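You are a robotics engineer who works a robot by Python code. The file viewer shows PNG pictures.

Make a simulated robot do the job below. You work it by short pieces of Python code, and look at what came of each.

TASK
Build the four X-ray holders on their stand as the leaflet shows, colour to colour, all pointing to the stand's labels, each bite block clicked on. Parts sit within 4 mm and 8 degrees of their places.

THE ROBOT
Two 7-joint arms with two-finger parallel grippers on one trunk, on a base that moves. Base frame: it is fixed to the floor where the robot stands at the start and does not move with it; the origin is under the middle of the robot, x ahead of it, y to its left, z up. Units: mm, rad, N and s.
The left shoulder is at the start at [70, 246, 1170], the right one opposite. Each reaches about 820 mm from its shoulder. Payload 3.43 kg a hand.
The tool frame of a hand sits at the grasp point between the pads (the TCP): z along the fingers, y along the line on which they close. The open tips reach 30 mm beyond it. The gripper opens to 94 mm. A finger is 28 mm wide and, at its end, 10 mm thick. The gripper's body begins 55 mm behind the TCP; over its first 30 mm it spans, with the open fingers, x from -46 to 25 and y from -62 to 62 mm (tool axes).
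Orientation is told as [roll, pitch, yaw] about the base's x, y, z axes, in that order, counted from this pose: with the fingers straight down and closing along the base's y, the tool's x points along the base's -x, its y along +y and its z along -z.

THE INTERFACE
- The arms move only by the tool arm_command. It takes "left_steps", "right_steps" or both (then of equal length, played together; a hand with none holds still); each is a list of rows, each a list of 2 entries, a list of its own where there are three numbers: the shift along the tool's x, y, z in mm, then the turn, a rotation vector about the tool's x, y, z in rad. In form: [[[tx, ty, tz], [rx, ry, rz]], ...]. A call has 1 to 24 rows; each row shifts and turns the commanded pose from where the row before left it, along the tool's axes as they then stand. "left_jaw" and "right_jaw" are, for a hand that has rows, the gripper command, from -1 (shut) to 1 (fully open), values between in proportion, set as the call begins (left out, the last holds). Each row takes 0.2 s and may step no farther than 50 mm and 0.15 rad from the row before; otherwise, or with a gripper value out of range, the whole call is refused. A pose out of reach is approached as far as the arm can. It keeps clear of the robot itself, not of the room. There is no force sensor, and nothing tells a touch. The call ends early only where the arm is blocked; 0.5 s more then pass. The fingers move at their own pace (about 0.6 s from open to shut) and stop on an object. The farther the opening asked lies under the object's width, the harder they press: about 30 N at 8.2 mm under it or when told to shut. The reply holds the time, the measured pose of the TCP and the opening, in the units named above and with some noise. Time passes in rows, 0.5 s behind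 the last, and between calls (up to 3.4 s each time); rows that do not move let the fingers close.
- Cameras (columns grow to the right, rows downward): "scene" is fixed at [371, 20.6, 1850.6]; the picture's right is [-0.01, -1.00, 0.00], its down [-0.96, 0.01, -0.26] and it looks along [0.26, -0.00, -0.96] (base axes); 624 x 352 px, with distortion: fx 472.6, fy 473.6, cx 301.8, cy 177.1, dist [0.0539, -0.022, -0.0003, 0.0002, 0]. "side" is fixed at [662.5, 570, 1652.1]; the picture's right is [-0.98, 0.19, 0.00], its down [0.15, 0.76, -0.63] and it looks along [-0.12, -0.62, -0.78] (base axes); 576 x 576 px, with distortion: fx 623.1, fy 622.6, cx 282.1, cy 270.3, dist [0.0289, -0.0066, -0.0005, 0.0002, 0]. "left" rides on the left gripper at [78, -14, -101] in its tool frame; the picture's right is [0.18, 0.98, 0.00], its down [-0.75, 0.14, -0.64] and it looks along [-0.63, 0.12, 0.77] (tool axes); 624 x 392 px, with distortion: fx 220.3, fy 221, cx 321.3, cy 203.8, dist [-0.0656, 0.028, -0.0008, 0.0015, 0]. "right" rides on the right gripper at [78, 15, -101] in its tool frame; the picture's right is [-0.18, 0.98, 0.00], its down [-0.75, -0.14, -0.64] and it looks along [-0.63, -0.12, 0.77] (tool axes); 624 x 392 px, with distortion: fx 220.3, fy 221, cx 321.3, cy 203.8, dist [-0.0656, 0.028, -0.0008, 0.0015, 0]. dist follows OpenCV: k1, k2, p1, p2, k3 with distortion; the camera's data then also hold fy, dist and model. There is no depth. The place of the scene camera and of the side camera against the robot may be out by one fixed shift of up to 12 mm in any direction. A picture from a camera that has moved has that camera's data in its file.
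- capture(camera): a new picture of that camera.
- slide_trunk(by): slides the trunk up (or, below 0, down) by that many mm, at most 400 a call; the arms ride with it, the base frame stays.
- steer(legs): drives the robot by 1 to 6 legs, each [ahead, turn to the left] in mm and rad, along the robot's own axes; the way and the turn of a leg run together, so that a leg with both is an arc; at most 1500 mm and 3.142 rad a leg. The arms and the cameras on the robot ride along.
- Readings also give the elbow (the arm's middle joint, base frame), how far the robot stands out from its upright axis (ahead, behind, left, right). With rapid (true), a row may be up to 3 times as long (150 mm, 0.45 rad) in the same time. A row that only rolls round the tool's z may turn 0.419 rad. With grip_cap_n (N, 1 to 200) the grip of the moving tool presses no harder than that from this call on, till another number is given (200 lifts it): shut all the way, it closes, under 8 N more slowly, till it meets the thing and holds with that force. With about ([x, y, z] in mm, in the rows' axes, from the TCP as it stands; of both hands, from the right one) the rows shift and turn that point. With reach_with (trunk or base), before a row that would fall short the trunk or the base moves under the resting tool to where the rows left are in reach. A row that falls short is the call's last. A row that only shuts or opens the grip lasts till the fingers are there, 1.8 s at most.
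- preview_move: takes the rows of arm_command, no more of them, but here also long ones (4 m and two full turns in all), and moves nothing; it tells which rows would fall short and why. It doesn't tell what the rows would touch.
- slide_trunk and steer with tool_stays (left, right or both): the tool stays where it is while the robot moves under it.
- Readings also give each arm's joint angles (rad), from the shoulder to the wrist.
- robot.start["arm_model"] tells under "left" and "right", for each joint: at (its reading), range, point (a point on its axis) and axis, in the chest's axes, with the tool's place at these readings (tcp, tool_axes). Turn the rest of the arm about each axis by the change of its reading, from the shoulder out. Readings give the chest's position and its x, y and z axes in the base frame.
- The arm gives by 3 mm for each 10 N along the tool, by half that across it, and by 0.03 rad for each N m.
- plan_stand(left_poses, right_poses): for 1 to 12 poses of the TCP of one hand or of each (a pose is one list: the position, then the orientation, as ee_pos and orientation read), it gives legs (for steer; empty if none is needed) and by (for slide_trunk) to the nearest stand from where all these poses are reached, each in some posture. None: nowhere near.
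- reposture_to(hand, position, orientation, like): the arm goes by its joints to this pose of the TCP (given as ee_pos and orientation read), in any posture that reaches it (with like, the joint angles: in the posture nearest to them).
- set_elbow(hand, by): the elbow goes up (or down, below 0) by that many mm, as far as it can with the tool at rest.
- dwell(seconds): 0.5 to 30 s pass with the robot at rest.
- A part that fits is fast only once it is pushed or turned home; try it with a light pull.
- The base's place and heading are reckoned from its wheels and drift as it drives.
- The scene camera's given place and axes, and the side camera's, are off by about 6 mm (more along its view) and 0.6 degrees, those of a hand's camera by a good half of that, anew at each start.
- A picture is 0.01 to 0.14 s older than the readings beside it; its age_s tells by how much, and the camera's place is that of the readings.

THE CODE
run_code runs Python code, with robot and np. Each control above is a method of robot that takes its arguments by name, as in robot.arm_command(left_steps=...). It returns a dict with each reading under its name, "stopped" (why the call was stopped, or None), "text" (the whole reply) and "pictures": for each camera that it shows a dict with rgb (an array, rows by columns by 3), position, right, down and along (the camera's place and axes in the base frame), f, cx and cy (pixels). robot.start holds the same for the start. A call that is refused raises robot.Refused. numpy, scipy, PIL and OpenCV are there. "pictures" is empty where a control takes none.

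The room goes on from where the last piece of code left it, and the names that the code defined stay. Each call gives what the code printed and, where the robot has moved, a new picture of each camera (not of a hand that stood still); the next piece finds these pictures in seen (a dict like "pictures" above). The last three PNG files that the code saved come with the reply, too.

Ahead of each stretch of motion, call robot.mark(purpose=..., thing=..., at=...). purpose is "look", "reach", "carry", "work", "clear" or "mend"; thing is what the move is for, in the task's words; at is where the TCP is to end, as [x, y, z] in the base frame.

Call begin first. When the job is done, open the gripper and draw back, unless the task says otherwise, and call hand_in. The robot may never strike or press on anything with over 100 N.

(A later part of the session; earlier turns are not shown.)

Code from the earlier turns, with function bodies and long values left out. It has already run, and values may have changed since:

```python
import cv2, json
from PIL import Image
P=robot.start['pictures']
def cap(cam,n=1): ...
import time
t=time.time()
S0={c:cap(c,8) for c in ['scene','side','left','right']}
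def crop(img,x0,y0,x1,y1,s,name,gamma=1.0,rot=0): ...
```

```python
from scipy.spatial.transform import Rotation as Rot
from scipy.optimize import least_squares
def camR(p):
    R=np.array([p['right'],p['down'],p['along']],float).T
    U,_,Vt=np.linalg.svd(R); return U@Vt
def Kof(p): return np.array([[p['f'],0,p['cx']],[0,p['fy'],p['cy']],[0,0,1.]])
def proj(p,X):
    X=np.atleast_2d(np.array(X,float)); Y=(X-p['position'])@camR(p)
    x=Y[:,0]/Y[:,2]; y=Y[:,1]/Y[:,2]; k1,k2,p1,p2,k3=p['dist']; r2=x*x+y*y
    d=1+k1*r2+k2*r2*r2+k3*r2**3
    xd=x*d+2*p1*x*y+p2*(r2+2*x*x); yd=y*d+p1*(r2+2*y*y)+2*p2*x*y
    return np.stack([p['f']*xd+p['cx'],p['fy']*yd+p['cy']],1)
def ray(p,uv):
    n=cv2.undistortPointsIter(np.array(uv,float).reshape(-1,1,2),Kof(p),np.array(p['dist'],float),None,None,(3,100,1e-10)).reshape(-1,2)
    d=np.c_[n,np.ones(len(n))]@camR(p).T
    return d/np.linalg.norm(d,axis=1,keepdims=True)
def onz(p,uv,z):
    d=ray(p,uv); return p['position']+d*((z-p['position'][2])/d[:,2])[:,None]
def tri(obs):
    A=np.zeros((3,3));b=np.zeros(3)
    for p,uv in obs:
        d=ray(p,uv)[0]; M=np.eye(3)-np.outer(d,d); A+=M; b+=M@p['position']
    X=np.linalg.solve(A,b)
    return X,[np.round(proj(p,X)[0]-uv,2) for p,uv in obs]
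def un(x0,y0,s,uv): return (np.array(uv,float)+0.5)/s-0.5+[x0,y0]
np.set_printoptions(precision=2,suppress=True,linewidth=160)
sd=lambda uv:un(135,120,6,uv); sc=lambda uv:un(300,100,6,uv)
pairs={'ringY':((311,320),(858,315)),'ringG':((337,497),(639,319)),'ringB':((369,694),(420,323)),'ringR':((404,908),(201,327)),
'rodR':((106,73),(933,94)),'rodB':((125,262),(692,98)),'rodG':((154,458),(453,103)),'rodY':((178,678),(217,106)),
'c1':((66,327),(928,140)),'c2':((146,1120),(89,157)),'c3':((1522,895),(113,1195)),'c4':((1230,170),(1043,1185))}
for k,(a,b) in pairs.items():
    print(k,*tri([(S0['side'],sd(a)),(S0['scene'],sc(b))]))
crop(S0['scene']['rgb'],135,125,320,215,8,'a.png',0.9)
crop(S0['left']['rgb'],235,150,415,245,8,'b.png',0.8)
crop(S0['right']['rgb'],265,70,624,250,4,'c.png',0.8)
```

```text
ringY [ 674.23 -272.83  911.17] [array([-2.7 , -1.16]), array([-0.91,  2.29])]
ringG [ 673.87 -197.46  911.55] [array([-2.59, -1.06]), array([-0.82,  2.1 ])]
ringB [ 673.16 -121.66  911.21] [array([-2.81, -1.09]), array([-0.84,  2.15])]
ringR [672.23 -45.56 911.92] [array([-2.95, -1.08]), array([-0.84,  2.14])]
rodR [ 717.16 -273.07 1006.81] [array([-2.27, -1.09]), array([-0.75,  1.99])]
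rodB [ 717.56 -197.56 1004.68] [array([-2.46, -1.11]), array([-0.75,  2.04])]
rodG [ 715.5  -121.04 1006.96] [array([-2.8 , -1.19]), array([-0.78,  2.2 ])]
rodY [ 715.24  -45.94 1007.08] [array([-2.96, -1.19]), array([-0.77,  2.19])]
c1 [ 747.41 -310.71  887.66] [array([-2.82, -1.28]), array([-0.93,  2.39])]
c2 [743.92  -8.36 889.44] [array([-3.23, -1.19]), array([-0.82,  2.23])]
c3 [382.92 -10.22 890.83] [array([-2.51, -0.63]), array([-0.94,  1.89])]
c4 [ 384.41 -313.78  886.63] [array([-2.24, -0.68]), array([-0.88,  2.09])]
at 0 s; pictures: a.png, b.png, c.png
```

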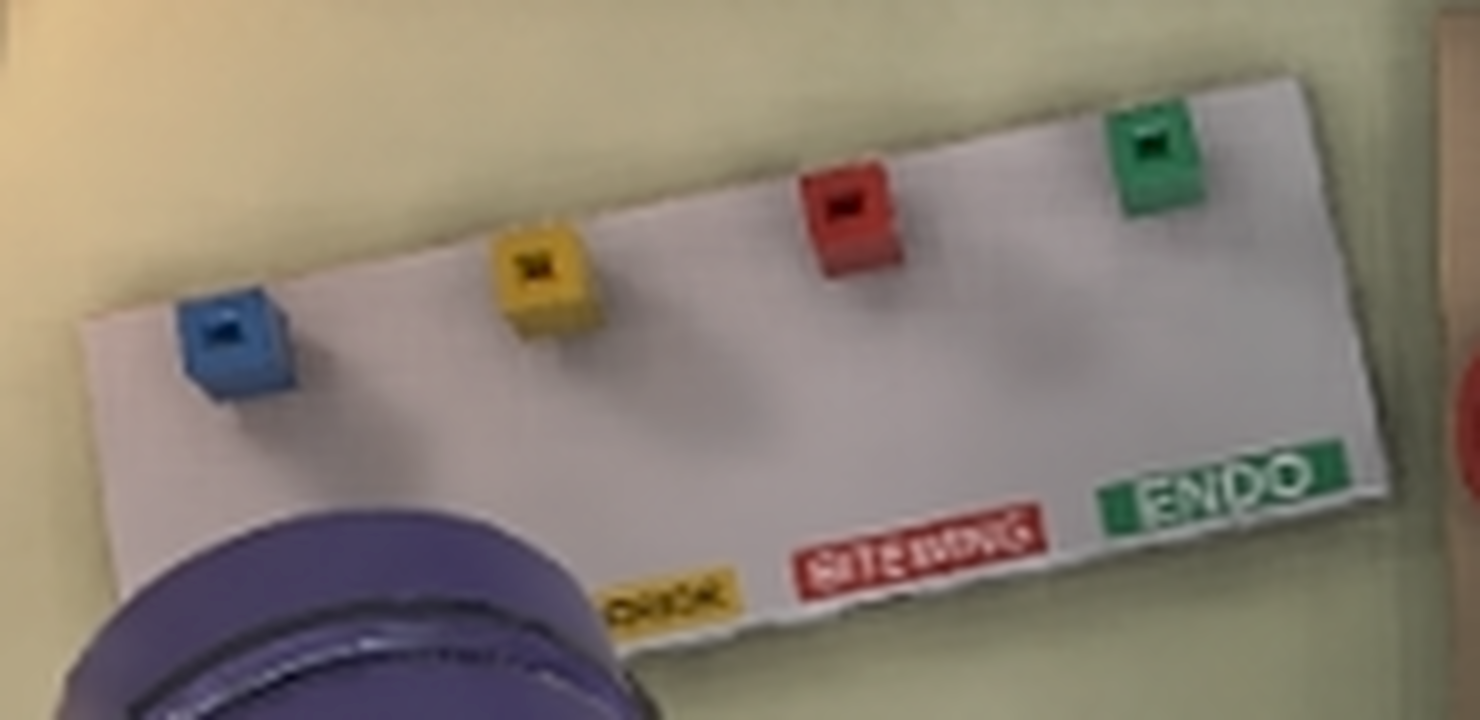

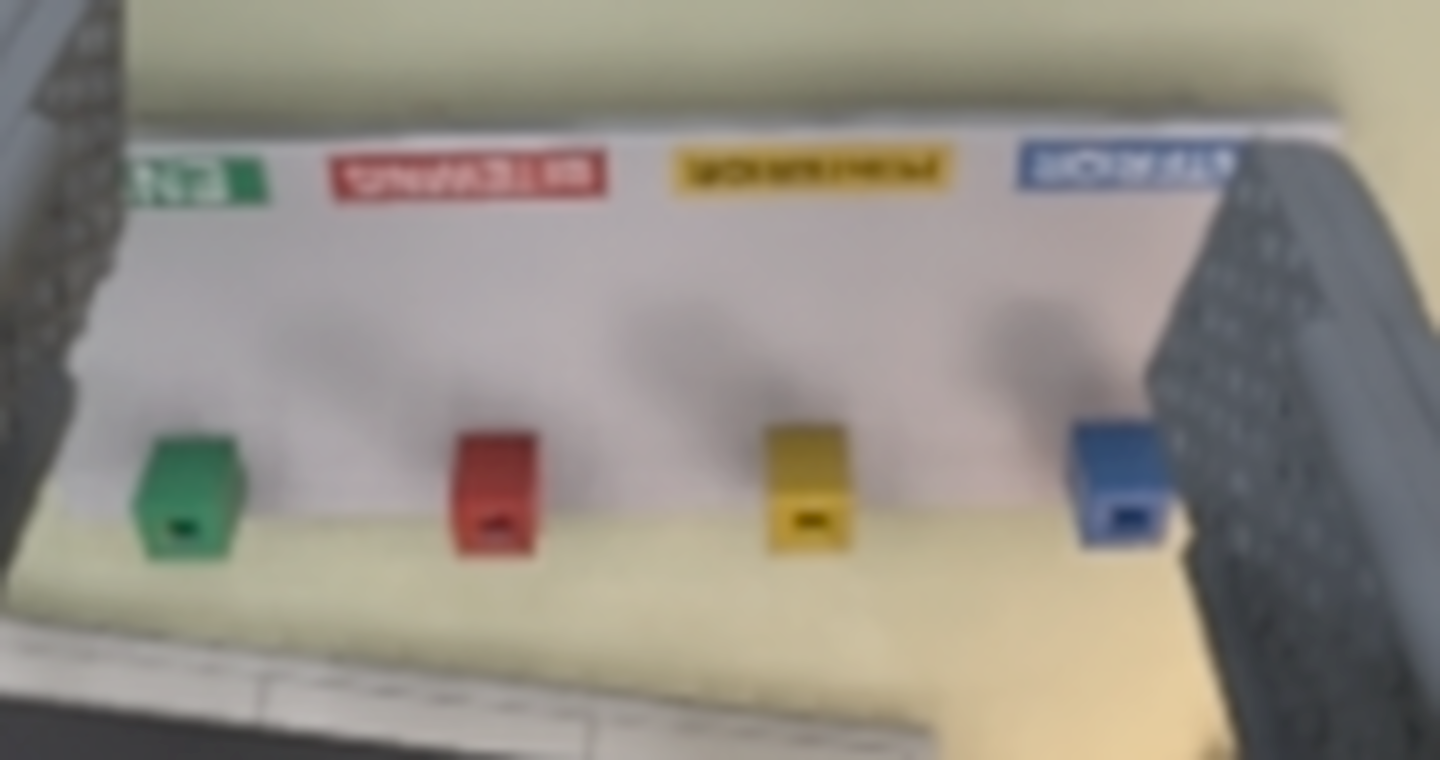

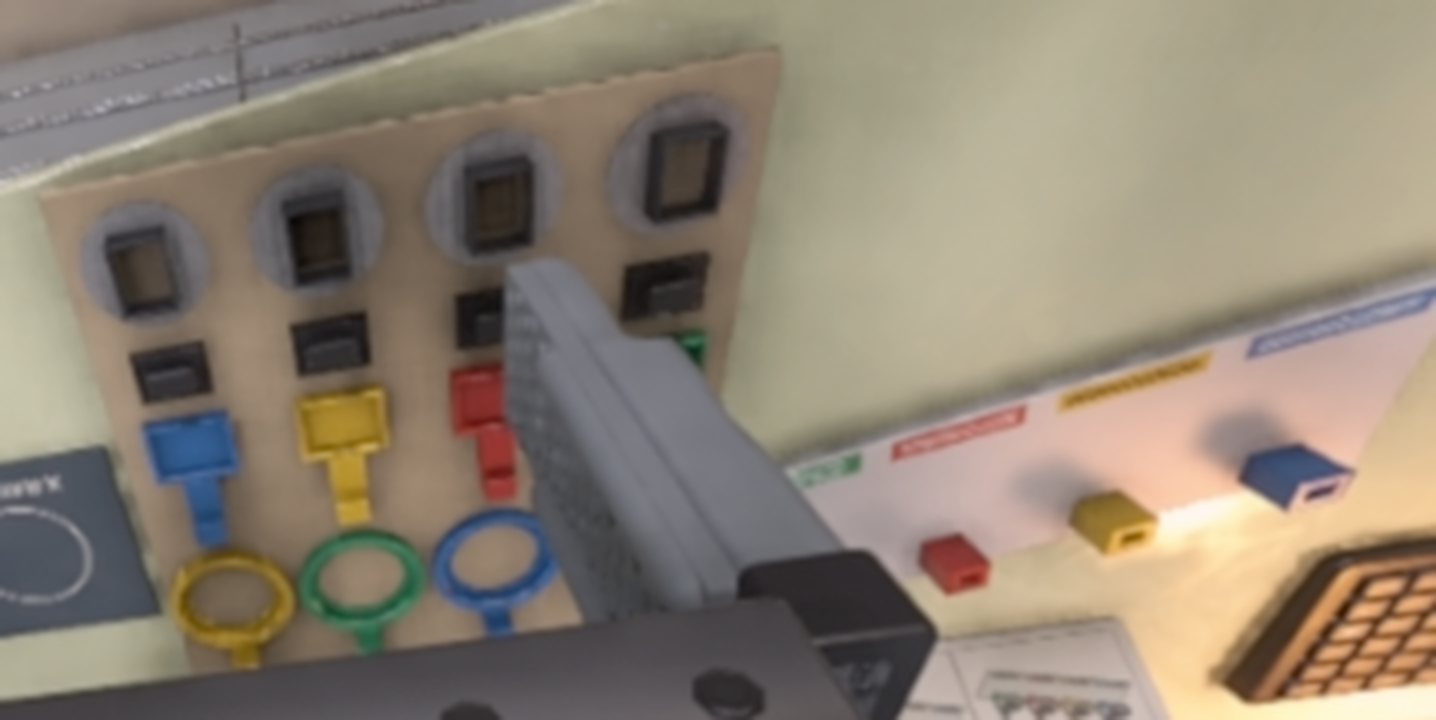

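```python
for c in ['left','right']:
    for i in range(3):
        r=robot.capture(camera=c); p=r['pictures'][c]; print(c,p['position'],p['right'],p['along'])
print(r.keys(), r['text'])
sds=lambda uv:un(160,295,5,uv); scs=lambda uv:un(135,125,8,uv); ls=lambda uv:un(235,150,8,uv); rs=lambda uv:un(265,70,4,uv); lt=lambda uv:un(0,0,5,uv)
OB={}
for k,(a,b) in pairs.items(): OB[k]=[('side',sd(a)),('scene',sc(b))]
OB['sG']=[('side',sds((160,215))),('scene',scs((1152,144))),('left',ls((185,528)))]
OB['sR']=[('side',sds((253,452))),('scene',scs((843,206))),('left',ls((497,526))),('right',rs((970,577)))]
OB['sY']=[('side',sds((353,716))),('scene',scs((535,267))),('left',ls((812,521))),('right',rs((1133,536)))]
OB['sB']=[('side',sds((471,1019))),('scene',scs((223,330))),('left',ls((1127,517))),('right',rs((1322,491)))]
OB['p1']=[('side',sds((60,178))),('scene',scs((1298,76)))]
OB['p2']=[('side',sds((435,52))),('scene',scs((1390,492)))]
OB['p4']=[('side',sds((458,1268))),('scene',scs((82,320)))]
OB['ringY'].append(('left',lt((370,915))));OB['ringG'].append(('left',lt((588,944))));OB['ringB'].append(('left',lt((794,972))))
OB['rodB'].append(('left',lt((440,1215))));OB['rodG'].append(('left',lt((678,1237))))
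OB['c3']+=[('left',lt((978,45))),('right',rs((781,46)))]
OB['c4']+=[('right',rs((39,194)))]
def adj(p,d):
    q=dict(p); R=Rot.from_rotvec(d[3:6]).as_matrix()@camR(p)
    q['position']=p['position']+d[:3]; q['right'],q['down'],q['along']=R.T; return q
cams=['scene','side','left','right']; keys=list(OB)
X0=np.array([tri([(S0[c],uv) for c,uv in OB[k]])[0] for k in keys])
def res(v):
    C={c:adj(S0[c],v[6*i:6*i+6]+(np.r_[v[24:27],0,0,0] if i<2 else 0)) for i,c in enumerate(cams)}
    X=v[27:].reshape(-1,3); r=[]
    for j,k in enumerate(keys):
        for c,uv in OB[k]: r+=list((proj(C[c],X[j])[0]-uv)/0.3)
    for i in range(4):
        s=1 if i<2 else 0.55
        r+=list(v[6*i:6*i+3]/(4*s))+list(v[6*i+3:6*i+6]/(0.007*s))
    r+=list(v[24:27]/6)
    for grp in [['c1','c2','c3','c4'],['sG','sR','sY','sB'],['ringY','ringG','ringB','ringR'],['p1','p2','p4']]:
        z=X[[keys.index(k) for k in grp],2]; r+=list((z-z.mean())/0.2)
    return np.array(r)
o=least_squares(res,np.r_[np.zeros(27),X0.ravel()],x_scale='jac',loss='soft_l1')
v=o.x; print(o.cost); 
for i in range(4): print(cams[i],v[6*i:6*i+3],np.degrees(v[6*i+3:6*i+6]))
print(v[24:27])
C0={c:adj(S0[c],v[6*i:6*i+6]+(np.r_[v[24:27],0,0,0] if i<2 else 0)) for i,c in enumerate(cams)}
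PT={k:v[27:].reshape(-1,3)[j] for j,k in enumerate(keys)}
for k in keys: print(k,PT[k],[ (c,np.round(proj(C0[c],PT[k])[0]-uv,1).tolist()) for c,uv in OB[k]])
Image.fromarray(cv2.resize(S0['scene']['rgb'],None,fx=2.5,fy=2.5,interpolation=cv2.INTER_CUBIC)).save('a.png')
crop(S0['side']['rgb'],0,0,576,576,2,'b.png',0.7)
crop(S0['right']['rgb'],0,0,624,392,2,'c.png',0.7)
```

```text
left [ 377.3  137.9 1242.3] [-0.18  0.98 -0.  ] [ 0.63  0.12 -0.77]
left [ 377.3  137.9 1242.3] [-0.18  0.98 -0.  ] [ 0.63  0.12 -0.77]
left [ 377.3  137.9 1242.3] [-0.18  0.98 -0.  ] [ 0.63  0.12 -0.77]
right [ 280.3 -213.5 1267.3] [0.18 0.98 0.  ] [ 0.63 -0.12 -0.77]
right [ 280.3 -213.5 1267.3] [0.18 0.98 0.  ] [ 0.63 -0.12 -0.77]
right [ 280.3 -213.5 1267.3] [0.18 0.98 0.  ] [ 0.63 -0.12 -0.77]
dict_keys(['stopped', 'text', 'taken', 'pictures']) taken
11.740490809695839
scene [ 1.51 -0.53 -0.25] [0.16 0.44 0.2 ]
side [ 0.71 -1.01 -0.45] [-0.26 -0.01 -0.02]
left [-1.44  1.06 -0.62] [ 0.04 -0.01 -0.03]
right [ 0.58 -0.51  0.87] [ 0.07 -0.14 -0.04]
[ 7.76 -4.12 -1.61]
ringY [ 678.42 -272.85  916.56] [('side', [-0.2, 0.1]), ('scene', [0.0, 0.2]), ('left', [-0.1, 0.0])]
ringG [ 678.04 -198.4   916.55] [('side', [0.1, 0.1]), ('scene', [0.1, 0.0]), ('left', [-0.0, 0.1])]
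ringB [ 677.27 -122.87  916.54] [('side', [-0.0, -0.0]), ('scene', [-0.1, -0.0]), ('left', [-0.1, 0.0])]
ringR [676.36 -47.74 916.55] [('side', [-0.0, -0.0]), ('scene', [-0.0, -0.0])]
rodR [ 721.31 -272.4  1012.27] [('side', [0.2, 0.1]), ('scene', [0.1, -0.3])]
rodB [ 721.54 -197.43 1011.11] [('side', [0.2, -0.5]), ('scene', [-0.0, -0.5]), ('left', [0.2, -0.2])]
rodG [ 719.74 -122.34 1010.82] [('side', [0.0, 0.2]), ('scene', [-0.0, -0.0]), ('left', [-0.2, 0.0])]
rodY [ 719.43  -48.   1010.77] [('side', [0.0, 0.0]), ('scene', [0.0, -0.0])]
c1 [ 750.66 -309.56  894.21] [('side', [-0.2, -0.0]), ('scene', [-0.0, 0.2])]
c2 [747.29 -10.56 894.2 ] [('side', [-0.0, -0.0]), ('scene', [-0.0, 0.0])]
c3 [388.41 -14.36 894.21] [('side', [0.3, -0.0]), ('scene', [0.3, 0.0]), ('left', [0.1, 0.0]), ('right', [-0.0, 0.2])]
c4 [ 391.29 -313.67  894.19] [('side', [-0.2, -0.3]), ('scene', [-0.3, -0.0]), ('right', [-0.1, -0.1])]
sG [704.14  65.73 910.62] [('side', [0.0, 0.0]), ('scene', [-0.2, 0.0]), ('left', [-0.2, 0.1])]
sR [687.56 145.52 910.66] [('side', [-0.1, 0.1]), ('scene', [0.1, 0.0]), ('left', [-0.0, -0.2]), ('right', [0.1, 0.0])]
sY [671.56 224.57 910.66] [('side', [0.1, 0.1]), ('scene', [0.2, -0.0]), ('left', [-0.0, 0.0]), ('right', [-0.0, 0.0])]
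sB [655.04 304.18 910.63] [('side', [-0.2, -0.2]), ('scene', [-0.1, -0.0]), ('left', [0.3, -0.1]), ('right', [0.0, -0.1])]
p1 [733.17  27.53 881.81] [('side', [-0.0, -0.0]), ('scene', [-0.0, 0.0])]
p2 [617.3    3.47 881.82] [('side', [0.0, 0.0]), ('scene', [0.0, 0.0])]
p4 [666.47 350.22 881.81] [('side', [0.0, -0.0]), ('scene', [-0.0, -0.0])]
at 0 s; pictures: a.png, b.png, c.png
```

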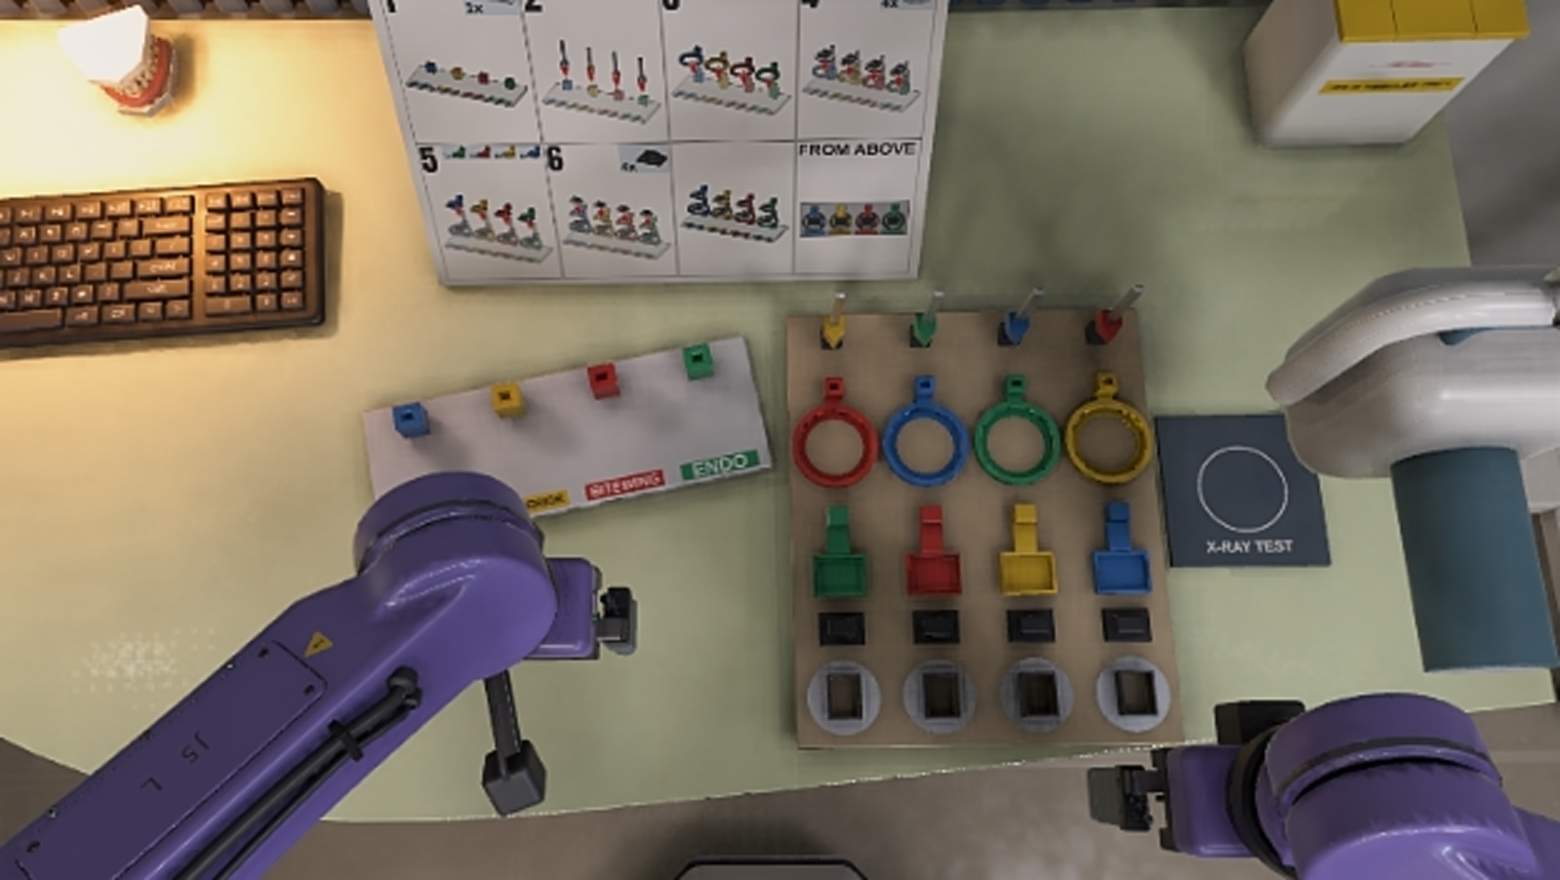

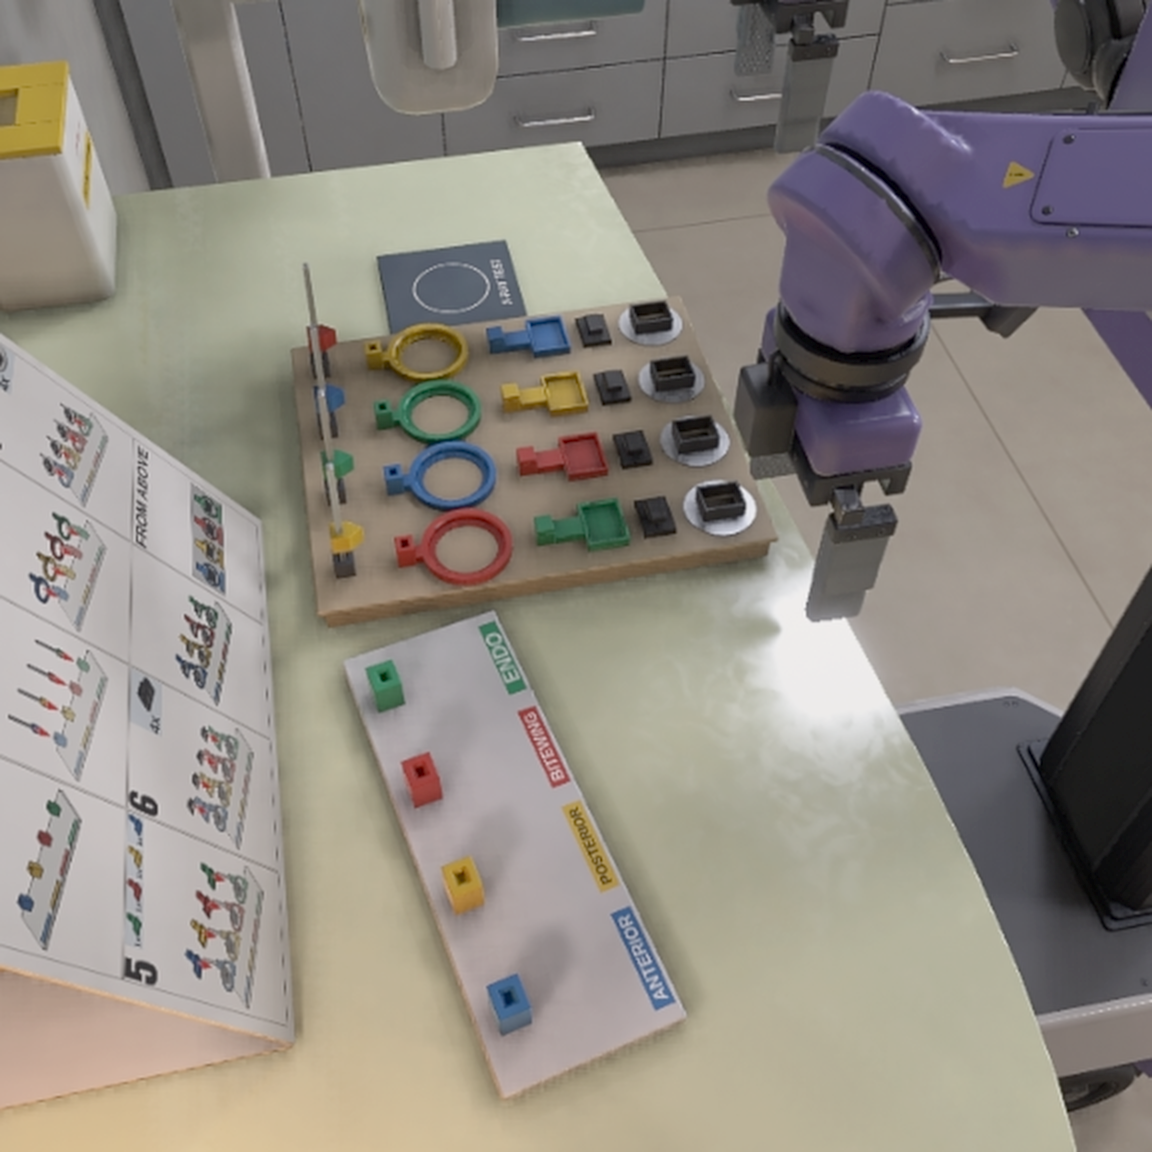

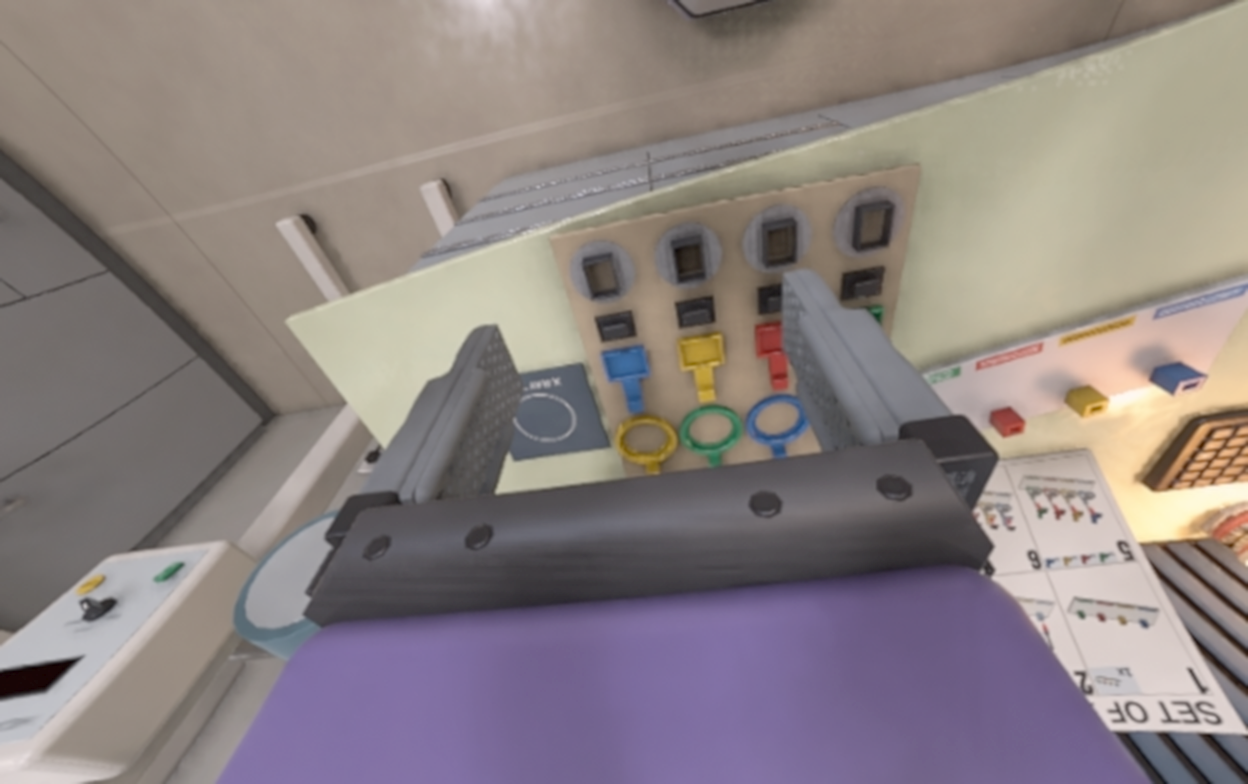

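```python
u2=lambda uv:un(0,0,2,uv); u25=lambda uv:un(0,0,2.5,uv)
print('base corner',tri([(C0['scene'],u25((838,862))),(C0['right'],u2((690,17)))]))
print('cab floor',onz(C0['right'],[u2((500,182)),u2((800,105)),u2((1100,48))],0),onz(C0['right'],[u2((500,182)),u2((800,105)),u2((1100,48))],100))
print('table edge',onz(C0['scene'],[u25(p) for p in [(0,740),(400,820),(700,800),(1100,750),(1550,705)]],870))
print('table corner',tri([(C0['scene'],u25((1556,705))),(C0['right'],u2((288,320))),(C0['side'],u2((581,142)))]))
print('leaflet BL',tri([(C0['scene'],u25((444,286))),(C0['side'],u2((292,1043)))]))
print('leaflet BR',tri([(C0['scene'],u25((918,277))),(C0['side'],u2((262,520)))]))
print('leaflet mid',tri([(C0['scene'],u25((418,145))),(C0['side'],u2((123,985))),(C0['right'],u2((1135,563)))]))
print('tube',tri([(C0['scene'],u25((1272,385))),(C0['side'],u2((438,62)))]))
print('cone',tri([(C0['scene'],u25((1425,670))),(C0['side'],u2((643,5))),(C0['right'],u2((330,570)))]))
AM=robot.start['arm_model']
def fk(hand,q):
    m=AM[hand]; R=np.eye(3); t=np.zeros(3); pts=[]
    for a,p,ax,qi in zip(m['at'],m['point'],m['axis'],q):
        p=np.array(p); ax=np.array(ax)/np.linalg.norm(ax)
        pts.append(R@p+t)
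        Ri=Rot.from_rotvec(ax*(qi-a)).as_matrix()
        t=R@(p-Ri@p)+t; R=R@Ri
    return R@np.array(m['tcp'])+t, R@np.array(m['tool_axes']).T, np.array(pts)
print(fk('left',AM['left']['at']))
for h in ['left','right']:
    ps=[[720,-272,1000,0,0,0],[720,-272,1060,0,0,0],[655,304,1080,0,0,0.2],[655,304,1000,0,0,0.2],[704,66,1080,0,0,0.2],[430,-275,930,0,0,0],[430,-50,930,0,0,0]]
    try:
        r=robot.plan_stand(**{h+'_poses':ps}); print(h,r)
    except Exception as e: print(e)
```

```text
base corner (array([ 244.66, -100.09,   37.68]), [array([ 0.67, -2.16]), array([ 0.43, -2.37])])
cab floor [[ 490.57 -636.51    0.  ]
 [ 460.74  145.17    0.  ]
 [ 480.37  807.13    0.  ]] [[ 474.03 -603.19  100.  ]
 [ 446.56  116.85  100.  ]
 [ 464.64  726.61  100.  ]]
table edge [[ 401.68  615.64  870.  ]
 [ 336.82  297.59  870.  ]
 [ 349.36   62.5   870.  ]
 [ 386.45 -255.7   870.  ]
 [ 421.96 -611.32  870.  ]]
table corner (array([ 423.59, -614.58,  870.58]), [array([-0.67, -0.85]), array([-0.46, -0.84]), array([-0.08, -0.53])])
leaflet BL (array([786.42, 291.84, 869.48]), [array([ 0.09, -0.24]), array([0.45, 0.13])])
leaflet BR (array([ 788.07, -126.87,  876.92]), [array([-0.11,  0.32]), array([-0.43, -0.17])])
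leaflet mid (array([854.94, 285.44, 995.52]), [array([-0.75, -0.7 ]), array([-1.61, -2.74]), array([ 0.26, -1.49])])
tube (array([ 598.16, -296.04, 1159.85]), [array([ 0.14, -0.35]), array([0.35, 0.17])])
cone (array([ 426.5 , -366.09, 1161.86]), [array([5.11, 1.45]), array([ 0.32, -7.15]), array([ 18.68, -11.07])])
(array([452.7, 151.9, -29.8]), array([[-1., -0.,  0.],
       [-0.,  1., -0.],
       [-0., -0., -1.]]), array([[ 69.9, 177.1,   0.1],
       [ 69.9, 246.3,   0.1],
       [100.1, 283.1,  72.7],
       [195.8, 353.2, 239.7],
       [289.4, 294.1, 230.1],
       [452.6, 152. , 160.2],
       [452.6, 152. , 105.2]]))
left {'stopped': None, 'text': 'legs: [[0.0, 0.785], [212.1, 0.0], [0.0, -1.833]]\nby: 0.0', 'legs': [[0.0, 0.785], [212.1, 0.0], [0.0, -1.833]], 'by': 0.0, 'pictures': {}}
right {'stopped': None, 'text': 'legs: [[0.0, 0.785], [212.1, 0.0], [0.0, 0.785]]\nby: 0.0', 'legs': [[0.0, 0.785], [212.1, 0.0], [0.0, 0.785]], 'by': 0.0, 'pictures': {}}
at 0 s; pictures: scene, side
```

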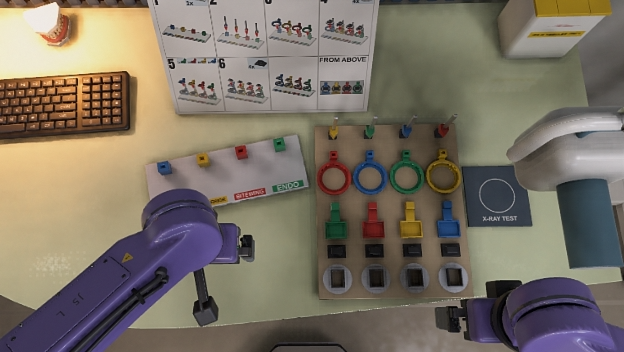

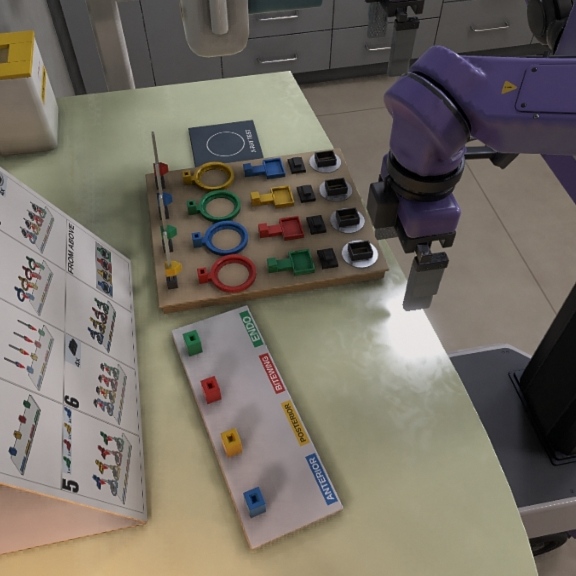

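```python
crop(S0['side']['rgb'],140,125,270,300,8,'a.png',0.7)
crop(S0['side']['rgb'],235,140,390,290,9,'b.png',0.6)
crop(S0['scene']['rgb'],310,190,480,305,9,'c.png',0.6)
```

```text
at 0 s; pictures: a.png, b.png, c.png
```

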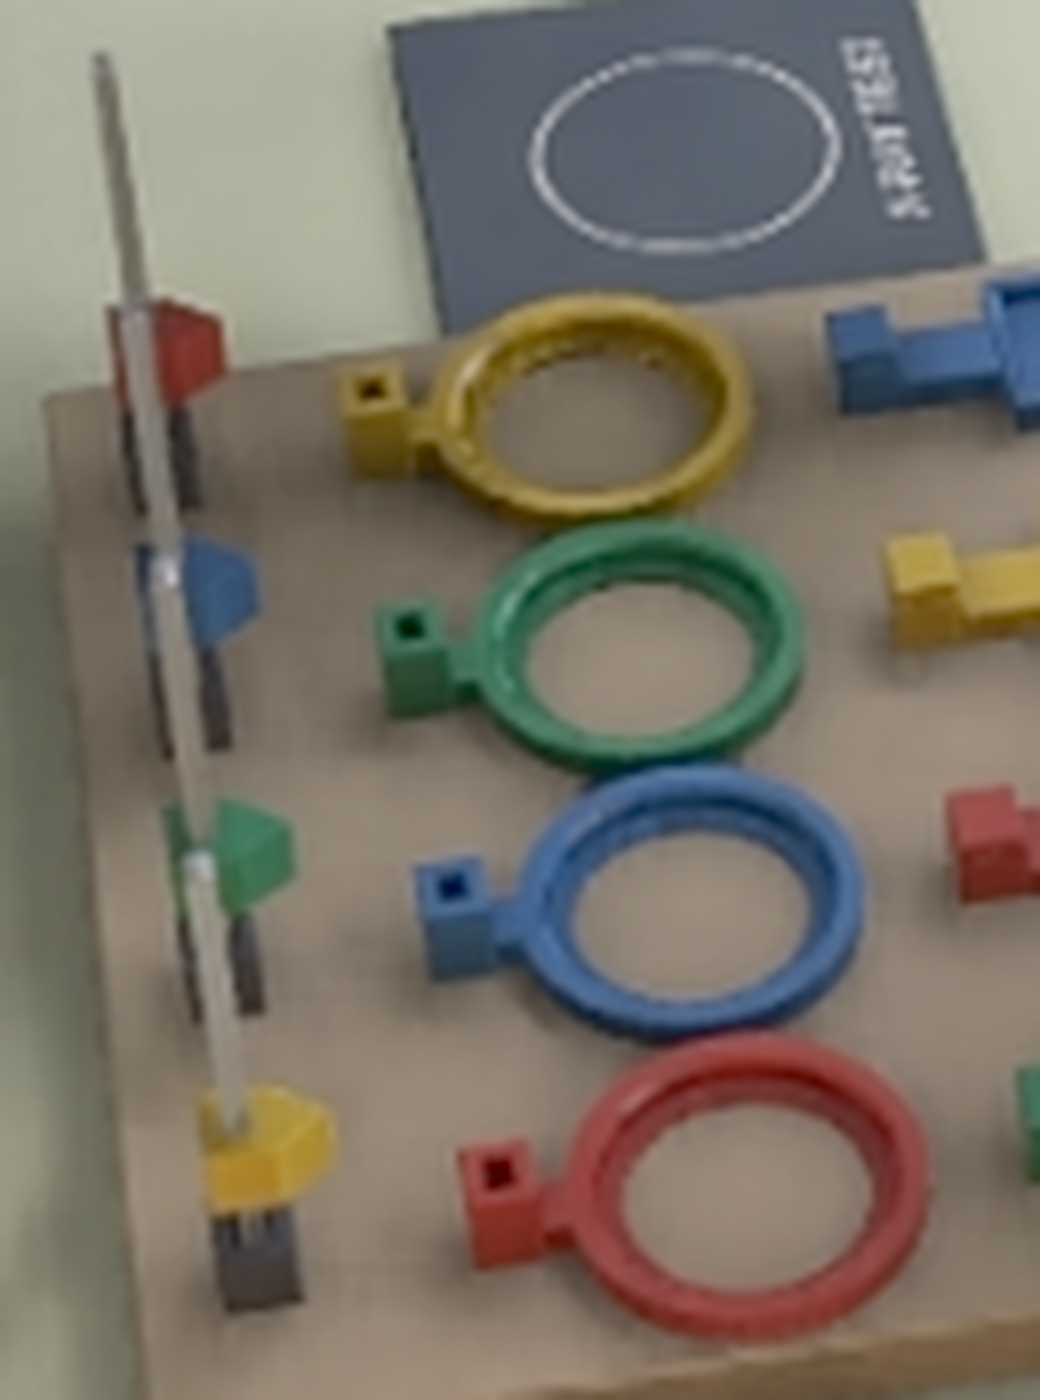

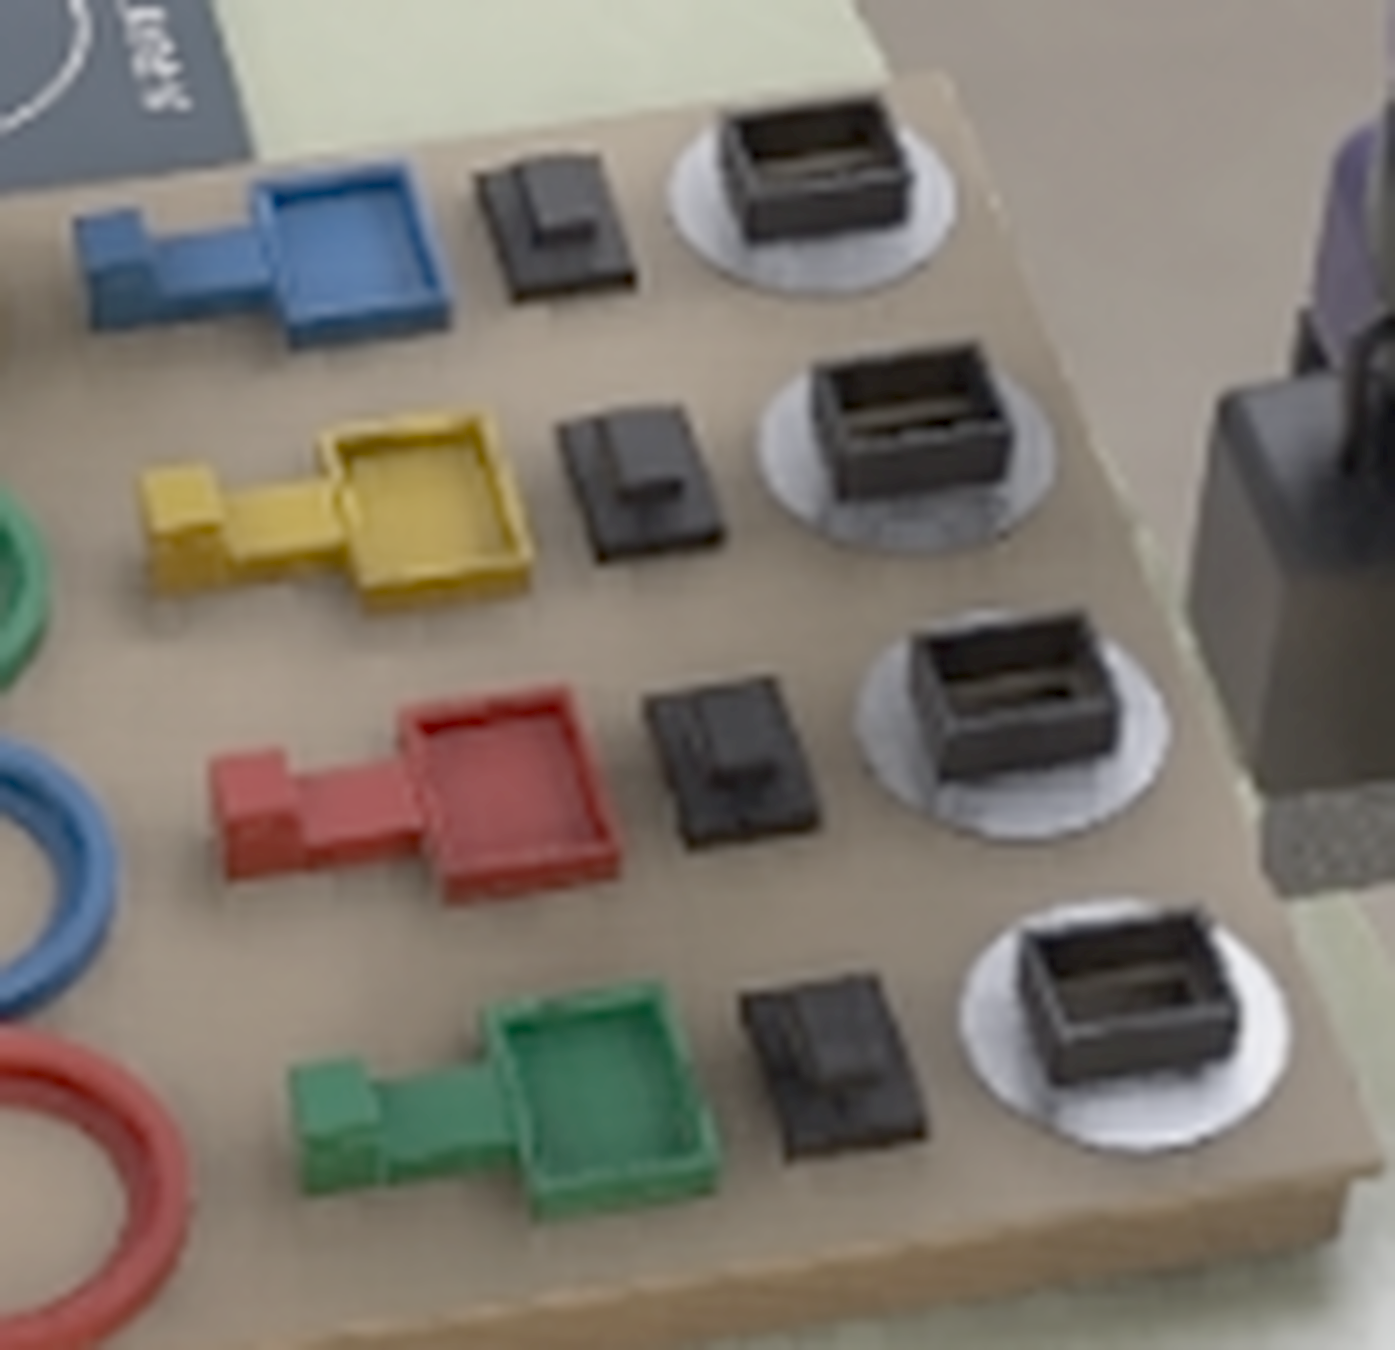

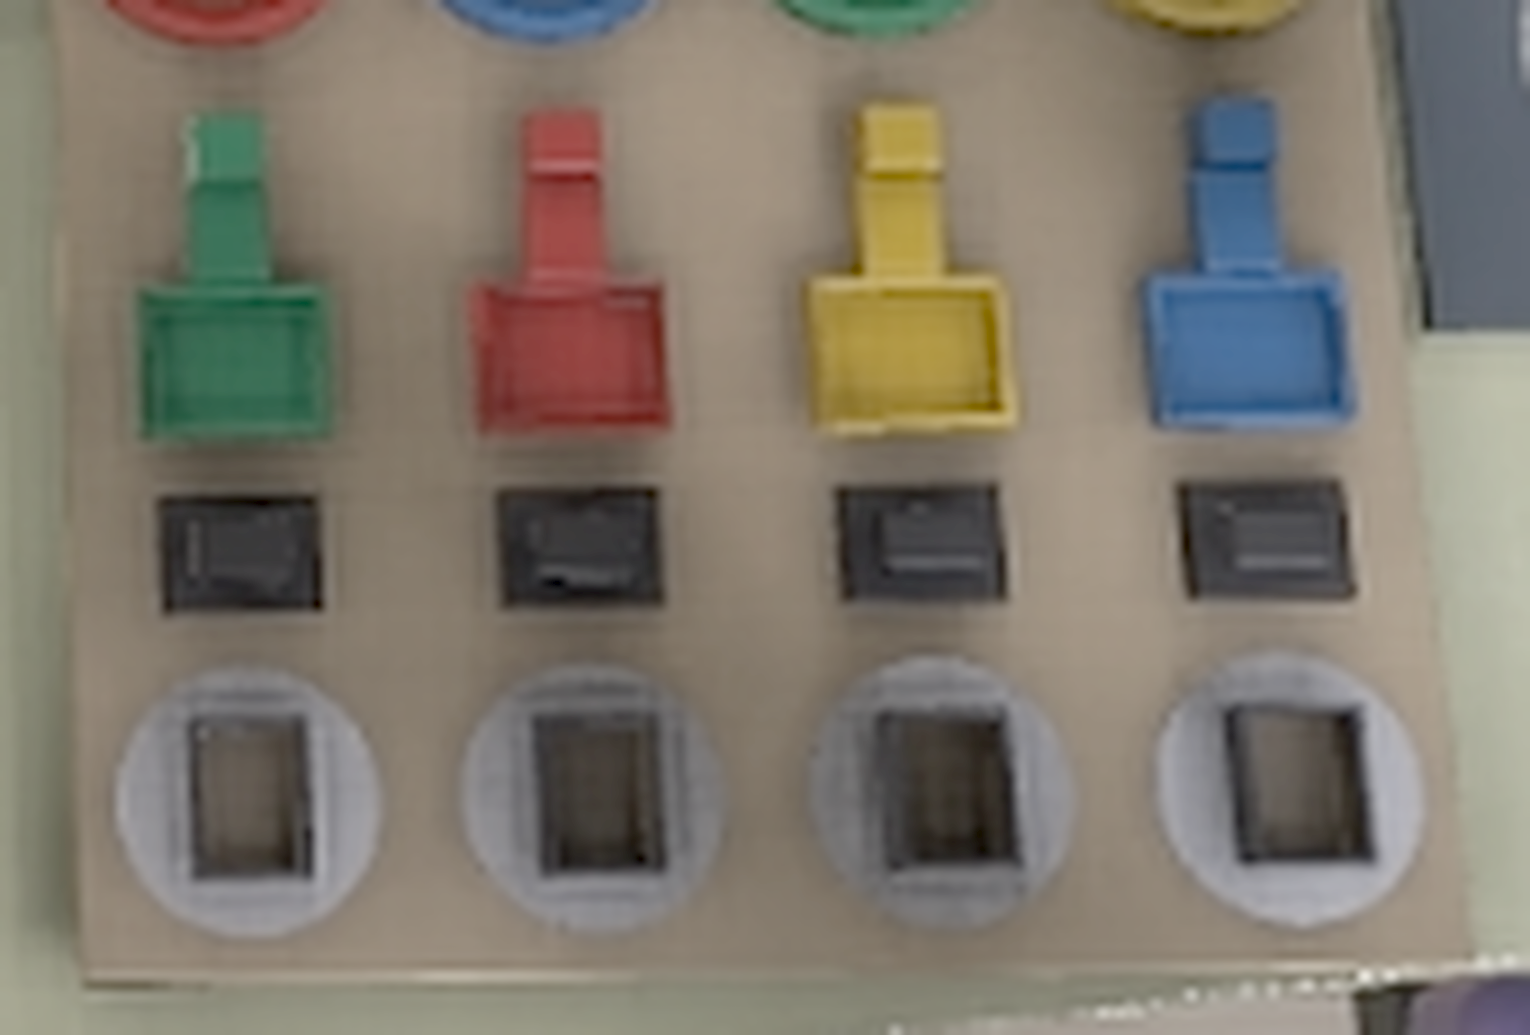

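```python
sa=lambda uv:un(140,125,8,uv); sb=lambda uv:un(235,140,9,uv); scc=lambda uv:un(310,190,9,uv)
def T2(a,b): 
    X,e=tri([(C0['side'],a),(C0['scene'],b)]); return X,np.round(np.abs(e).max(),1)
print('block hub top centres')
for a,b in [((333,1094),(226,146)),((252,783),(563,138)),((181,497),(901,135)),((113,237),(1237,128))]: print(T2(sb(a),scc(b)))
print('yellow hub corners',[T2(sb(a),scc(b)) for a,b in [((141,472),(941,100)),((209,466),(944,171)),((222,521),(862,172)),((153,529),(859,101))]])
print('yellow tray corners',[T2(sb(a),scc(b)) for a,b in [((318,424),(1004,275)),((490,411),(1020,430)),((531,564),(818,435)),((357,585),(807,280))]])
print('yellow bottom', onz(C0['side'],[sb((152,594)),sb((362,610)),sb((528,592)),sb((230,584))],894.2))
print('sensor plate',[T2(sb(a),scc(b)) for a,b in [((740,995),(319,492)),((878,975),(325,610)),((926,1120),(165,613)),((783,1138),(160,495))]])
print('sensor bottom',onz(C0['side'],[sb((786,1160)),sb((926,1140))],894.2))
print('sensor knob',[T2(sb(a),scc(b)) for a,b in [((523,160),(1329,515)),((578,156),(1334,562)),((594,214),(1238,563)),((538,220),(1233,517))]])
print('coll collar',[T2(sb(a),scc(b)) for a,b in [((1017,930),(307,712)),((1203,910),(313,876)),((1243,1008),(193,880)),((1055,1035),(189,715))]])
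print('coll centres')
for a,b in [((1125,1022),(249,803)),((1012,725),(593,797)),((906,452),(941,792)),((812,202),(1289,788))]: print(T2(sb(a),scc(b)))
print(onz(C0['scene'],[scc((115,803)),scc((383,803)),scc((249,667)),scc((249,938))],897))
print('ring',onz(C0['scene'],[sc((102,467)),sc((309,467)),sc((205,570)),sc((133,470)),sc((274,470))],900))
print('ring hub',onz(C0['side'],[sa((458,1148)),sa((528,1140)),sa((538,1195)),sa((466,1205))],916.5),onz(C0['side'],[sa((472,1270)),sa((542,1262))],894.2))
print('socket',onz(C0['side'],[sds((416,990)),sds((494,958)),sds((526,1045)),sds((446,1076))],910.6),onz(C0['side'],[sds((455,1114)),sds((531,1085))],882))
print('hole',onz(C0['side'],[sds((446,1006)),sds((482,993)),sds((496,1030)),sds((459,1045))],910.6))
def ony(p,uv,y):
    d=ray(p,uv); return p['position']+d*((y-p['position'][1])/d[:,1])[:,None]
print('collar',ony(C0['side'],[sa((207,1160)),sa((275,1152)),sa((212,1212)),sa((280,1203)),sa((220,1250)),sa((226,1311)),sa((302,1302))],-48+8))
print('rod w',ony(C0['side'],[sa((200,1000)),sa((229,1000))],-48+3))
```

```text
block hub top centres
(array([568.46, -48.73, 913.86]), np.float64(0.1))
(array([ 569.67, -123.94,  913.74]), np.float64(0.1))
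(array([ 570.02, -199.15,  913.92]), np.float64(0.0))
(array([ 571.14, -273.4 ,  914.52]), np.float64(0.0))
yellow hub corners [(array([ 577.09, -208.21,  913.65]), np.float64(0.6)), (array([ 562.71, -208.93,  911.29]), np.float64(0.2)), (array([ 562.65, -190.38,  914.14]), np.float64(0.6)), (array([ 577.09, -189.74,  915.97]), np.float64(0.2))]
yellow tray corners [(array([ 539.76, -221.6 ,  906.54]), np.float64(0.0)), (array([ 505.72, -223.65,  902.05]), np.float64(0.1)), (array([ 505.68, -179.38,  902.82]), np.float64(0.5)), (array([ 539.65, -178.5 ,  904.72]), np.float64(0.3))]
yellow bottom [[ 577.05 -194.48  894.2 ]
 [ 538.6  -182.56  894.2 ]
 [ 506.68 -181.22  894.2 ]
 [ 562.02 -194.28  894.2 ]]
sensor plate [(array([492.35, -68.02, 901.61]), np.float64(0.3)), (array([466.8 , -68.71, 900.55]), np.float64(0.2)), (array([466.59, -33.61, 901.25]), np.float64(0.0)), (array([492.27, -32.99, 902.98]), np.float64(0.1))]
sensor bottom [[490.89 -35.1  894.2 ]
 [465.79 -34.81 894.2 ]]
sensor knob [(array([ 486.14, -287.66,  908.3 ]), np.float64(0.1)), (array([ 475.46, -287.64,  907.85]), np.float64(0.5)), (array([ 475.85, -266.59,  910.27]), np.float64(0.0)), (array([ 486.46, -266.78,  910.05]), np.float64(0.4))]
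coll collar [(array([443.91, -62.96, 913.92]), np.float64(0.2)), (array([409.69, -63.39, 911.4 ]), np.float64(0.3)), (array([409.43, -37.85, 913.45]), np.float64(0.1)), (array([443.61, -37.6 , 914.28]), np.float64(0.1))]
coll centres
(array([425.81, -51.14, 898.45]), np.float64(0.1))
(array([ 426.74, -126.07,  898.05]), np.float64(0.2))
(array([ 427.79, -201.87,  897.16]), np.float64(0.1))
(array([ 428.52, -277.22,  896.59]), np.float64(0.2))
[[426.16 -22.06 897.  ]
 [425.92 -80.55 897.  ]
 [455.18 -52.09 897.  ]
 [397.6  -50.56 897.  ]]
ring [[631.19 -13.54 900.  ]
 [630.73 -85.09 900.  ]
 [594.54 -48.32 900.  ]
 [630.05 -24.24 900.  ]
 [629.74 -72.97 900.  ]]
ring hub [[683.38 -54.85 916.5 ]
 [670.05 -54.26 916.5 ]
 [669.76 -40.41 916.5 ]
 [683.39 -40.6  916.5 ]] [[684.36 -42.71 894.2 ]
 [670.9  -42.08 894.2 ]]
socket [[666.51 295.2  910.6 ]
 [647.11 291.27 910.6 ]
 [643.18 312.85 910.6 ]
 [662.68 316.25 910.6 ]] [[661.64 315.86 882.  ]
 [642.57 312.68 882.  ]]
hole [[660.13 300.29 910.6 ]
 [651.29 298.91 910.6 ]
 [649.49 308.08 910.6 ]
 [658.57 309.83 910.6 ]]
collar [[728.53 -40.   941.18]
 [716.15 -40.   940.61]
 [729.78 -40.   926.21]
 [717.2  -40.   925.89]
 [729.92 -40.   914.84]
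 [731.42 -40.   896.44]
 [717.06 -40.   895.68]]
rod w [[723.87 -45.   979.21]
 [718.87 -45.   978.11]]
at 0 s; pictures: none, as the robot has not moved
```

```python
crop(S0['scene']['rgb'],490,90,624,290,6,'a.png',0.7)
crop(S0['side']['rgb'],160,0,440,90,5,'b.png',0.7)
crop(S0['side']['rgb'],350,30,576,330,4,'c.png',0.6)
for a,b in [((430,113),(1290,420)),((400,110),(1282,390)),((470,106),(1310,455))]:
    print(tri([(C0['side'],u2(a)),(C0['scene'],u25(b))]))
for y in [-300,-330,-360,-400]:
    print(y,ony(C0['side'],[u2((430,113)),u2((362,20)),u2((497,40)),u2((438,67)),u2((500,25)),u2((640,12))],y).tolist())
for z in [1050,1100,1150,1200,1250]:
    print(z,onz(C0['scene'],[u25((1267,385)),u25((1287,430)),u25((1320,470)),u25((1392,470)),u25((1425,668)),u25((1400,272))],z).round().tolist())
```

```text
(array([ 600.33, -338.5 , 1090.57]), [array([3.05, 1.38]), array([ 1.17, -2.99])])
(array([ 621.72, -333.9 , 1097.2 ]), [array([4.68, 2.14]), array([ 1.73, -4.57])])
(array([ 571.49, -345.77, 1091.31]), [array([0.18, 0.08]), array([ 0.07, -0.18])])
-300 [[607.8033072981794, -300.0, 1117.2788940104974], [649.7019327945554, -300.0, 1195.3332161783296], [553.5343235450686, -300.0, 1170.3596512131007], [598.6455407669501, -300.0, 1153.994163596227], [550.8183590484111, -300.0, 1181.5858428292715], [445.81968244103575, -300.0, 1180.6664424709559]]
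-330 [[605.6121895335323, -330.0, 1098.7987425265574], [648.9641691269575, -330.0, 1179.56056565823], [549.4607562025205, -330.0, 1153.7207328254958], [596.1367639538186, -330.0, 1136.7875691047784], [546.6505819774555, -330.0, 1165.3363317643732], [438.0097749893288, -330.0, 1164.3850398043223]]
-360 [[603.4210717688851, -360.0000000000001, 1080.3185910426175], [648.2264054593596, -360.0, 1163.7879151381303], [545.3871888599724, -360.0, 1137.0818144378911], [593.627987140687, -360.0, 1119.58097461333], [542.4828049065001, -360.0, 1149.0868206994746], [430.19986753762174, -360.0, 1148.1036371376886]]
-400 [[600.4995814160222, -399.9999999999999, 1055.6783890640309], [647.242720569229, -400.0, 1142.7577144446639], [539.9557657365749, -400.0, 1114.8965899210848], [590.2829513898449, -399.9999999999999, 1096.638848624732], [536.9257688118927, -400.0, 1127.420805946277], [419.78665760201244, -399.9999999999999, 1126.3951002488436]]
1050 [[632.0, -342.0, 1050.0], [600.0, -352.0, 1050.0], [571.0, -371.0, 1050.0], [571.0, -419.0, 1050.0], [438.0, -421.0, 1050.0], [716.0, -445.0, 1050.0]]
1100 [[617.0, -320.0, 1100.0], [586.0, -329.0, 1100.0], [559.0, -347.0, 1100.0], [559.0, -392.0, 1100.0], [434.0, -393.0, 1100.0], [695.0, -416.0, 1100.0]]
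1150 [[601.0, -297.0, 1150.0], [572.0, -306.0, 1150.0], [547.0, -322.0, 1150.0], [547.0, -365.0, 1150.0], [430.0, -366.0, 1150.0], [674.0, -387.0, 1150.0]]
1200 [[585.0, -275.0, 1200.0], [558.0, -283.0, 1200.0], [535.0, -298.0, 1200.0], [535.0, -337.0, 1200.0], [427.0, -339.0, 1200.0], [653.0, -358.0, 1200.0]]
1250 [[569.0, -252.0, 1250.0], [545.0, -260.0, 1250.0], [523.0, -274.0, 1250.0], [523.0, -310.0, 1250.0], [423.0, -311.0, 1250.0], [632.0, -329.0, 1250.0]]
at 0 s; pictures: a.png, b.png, c.png
```

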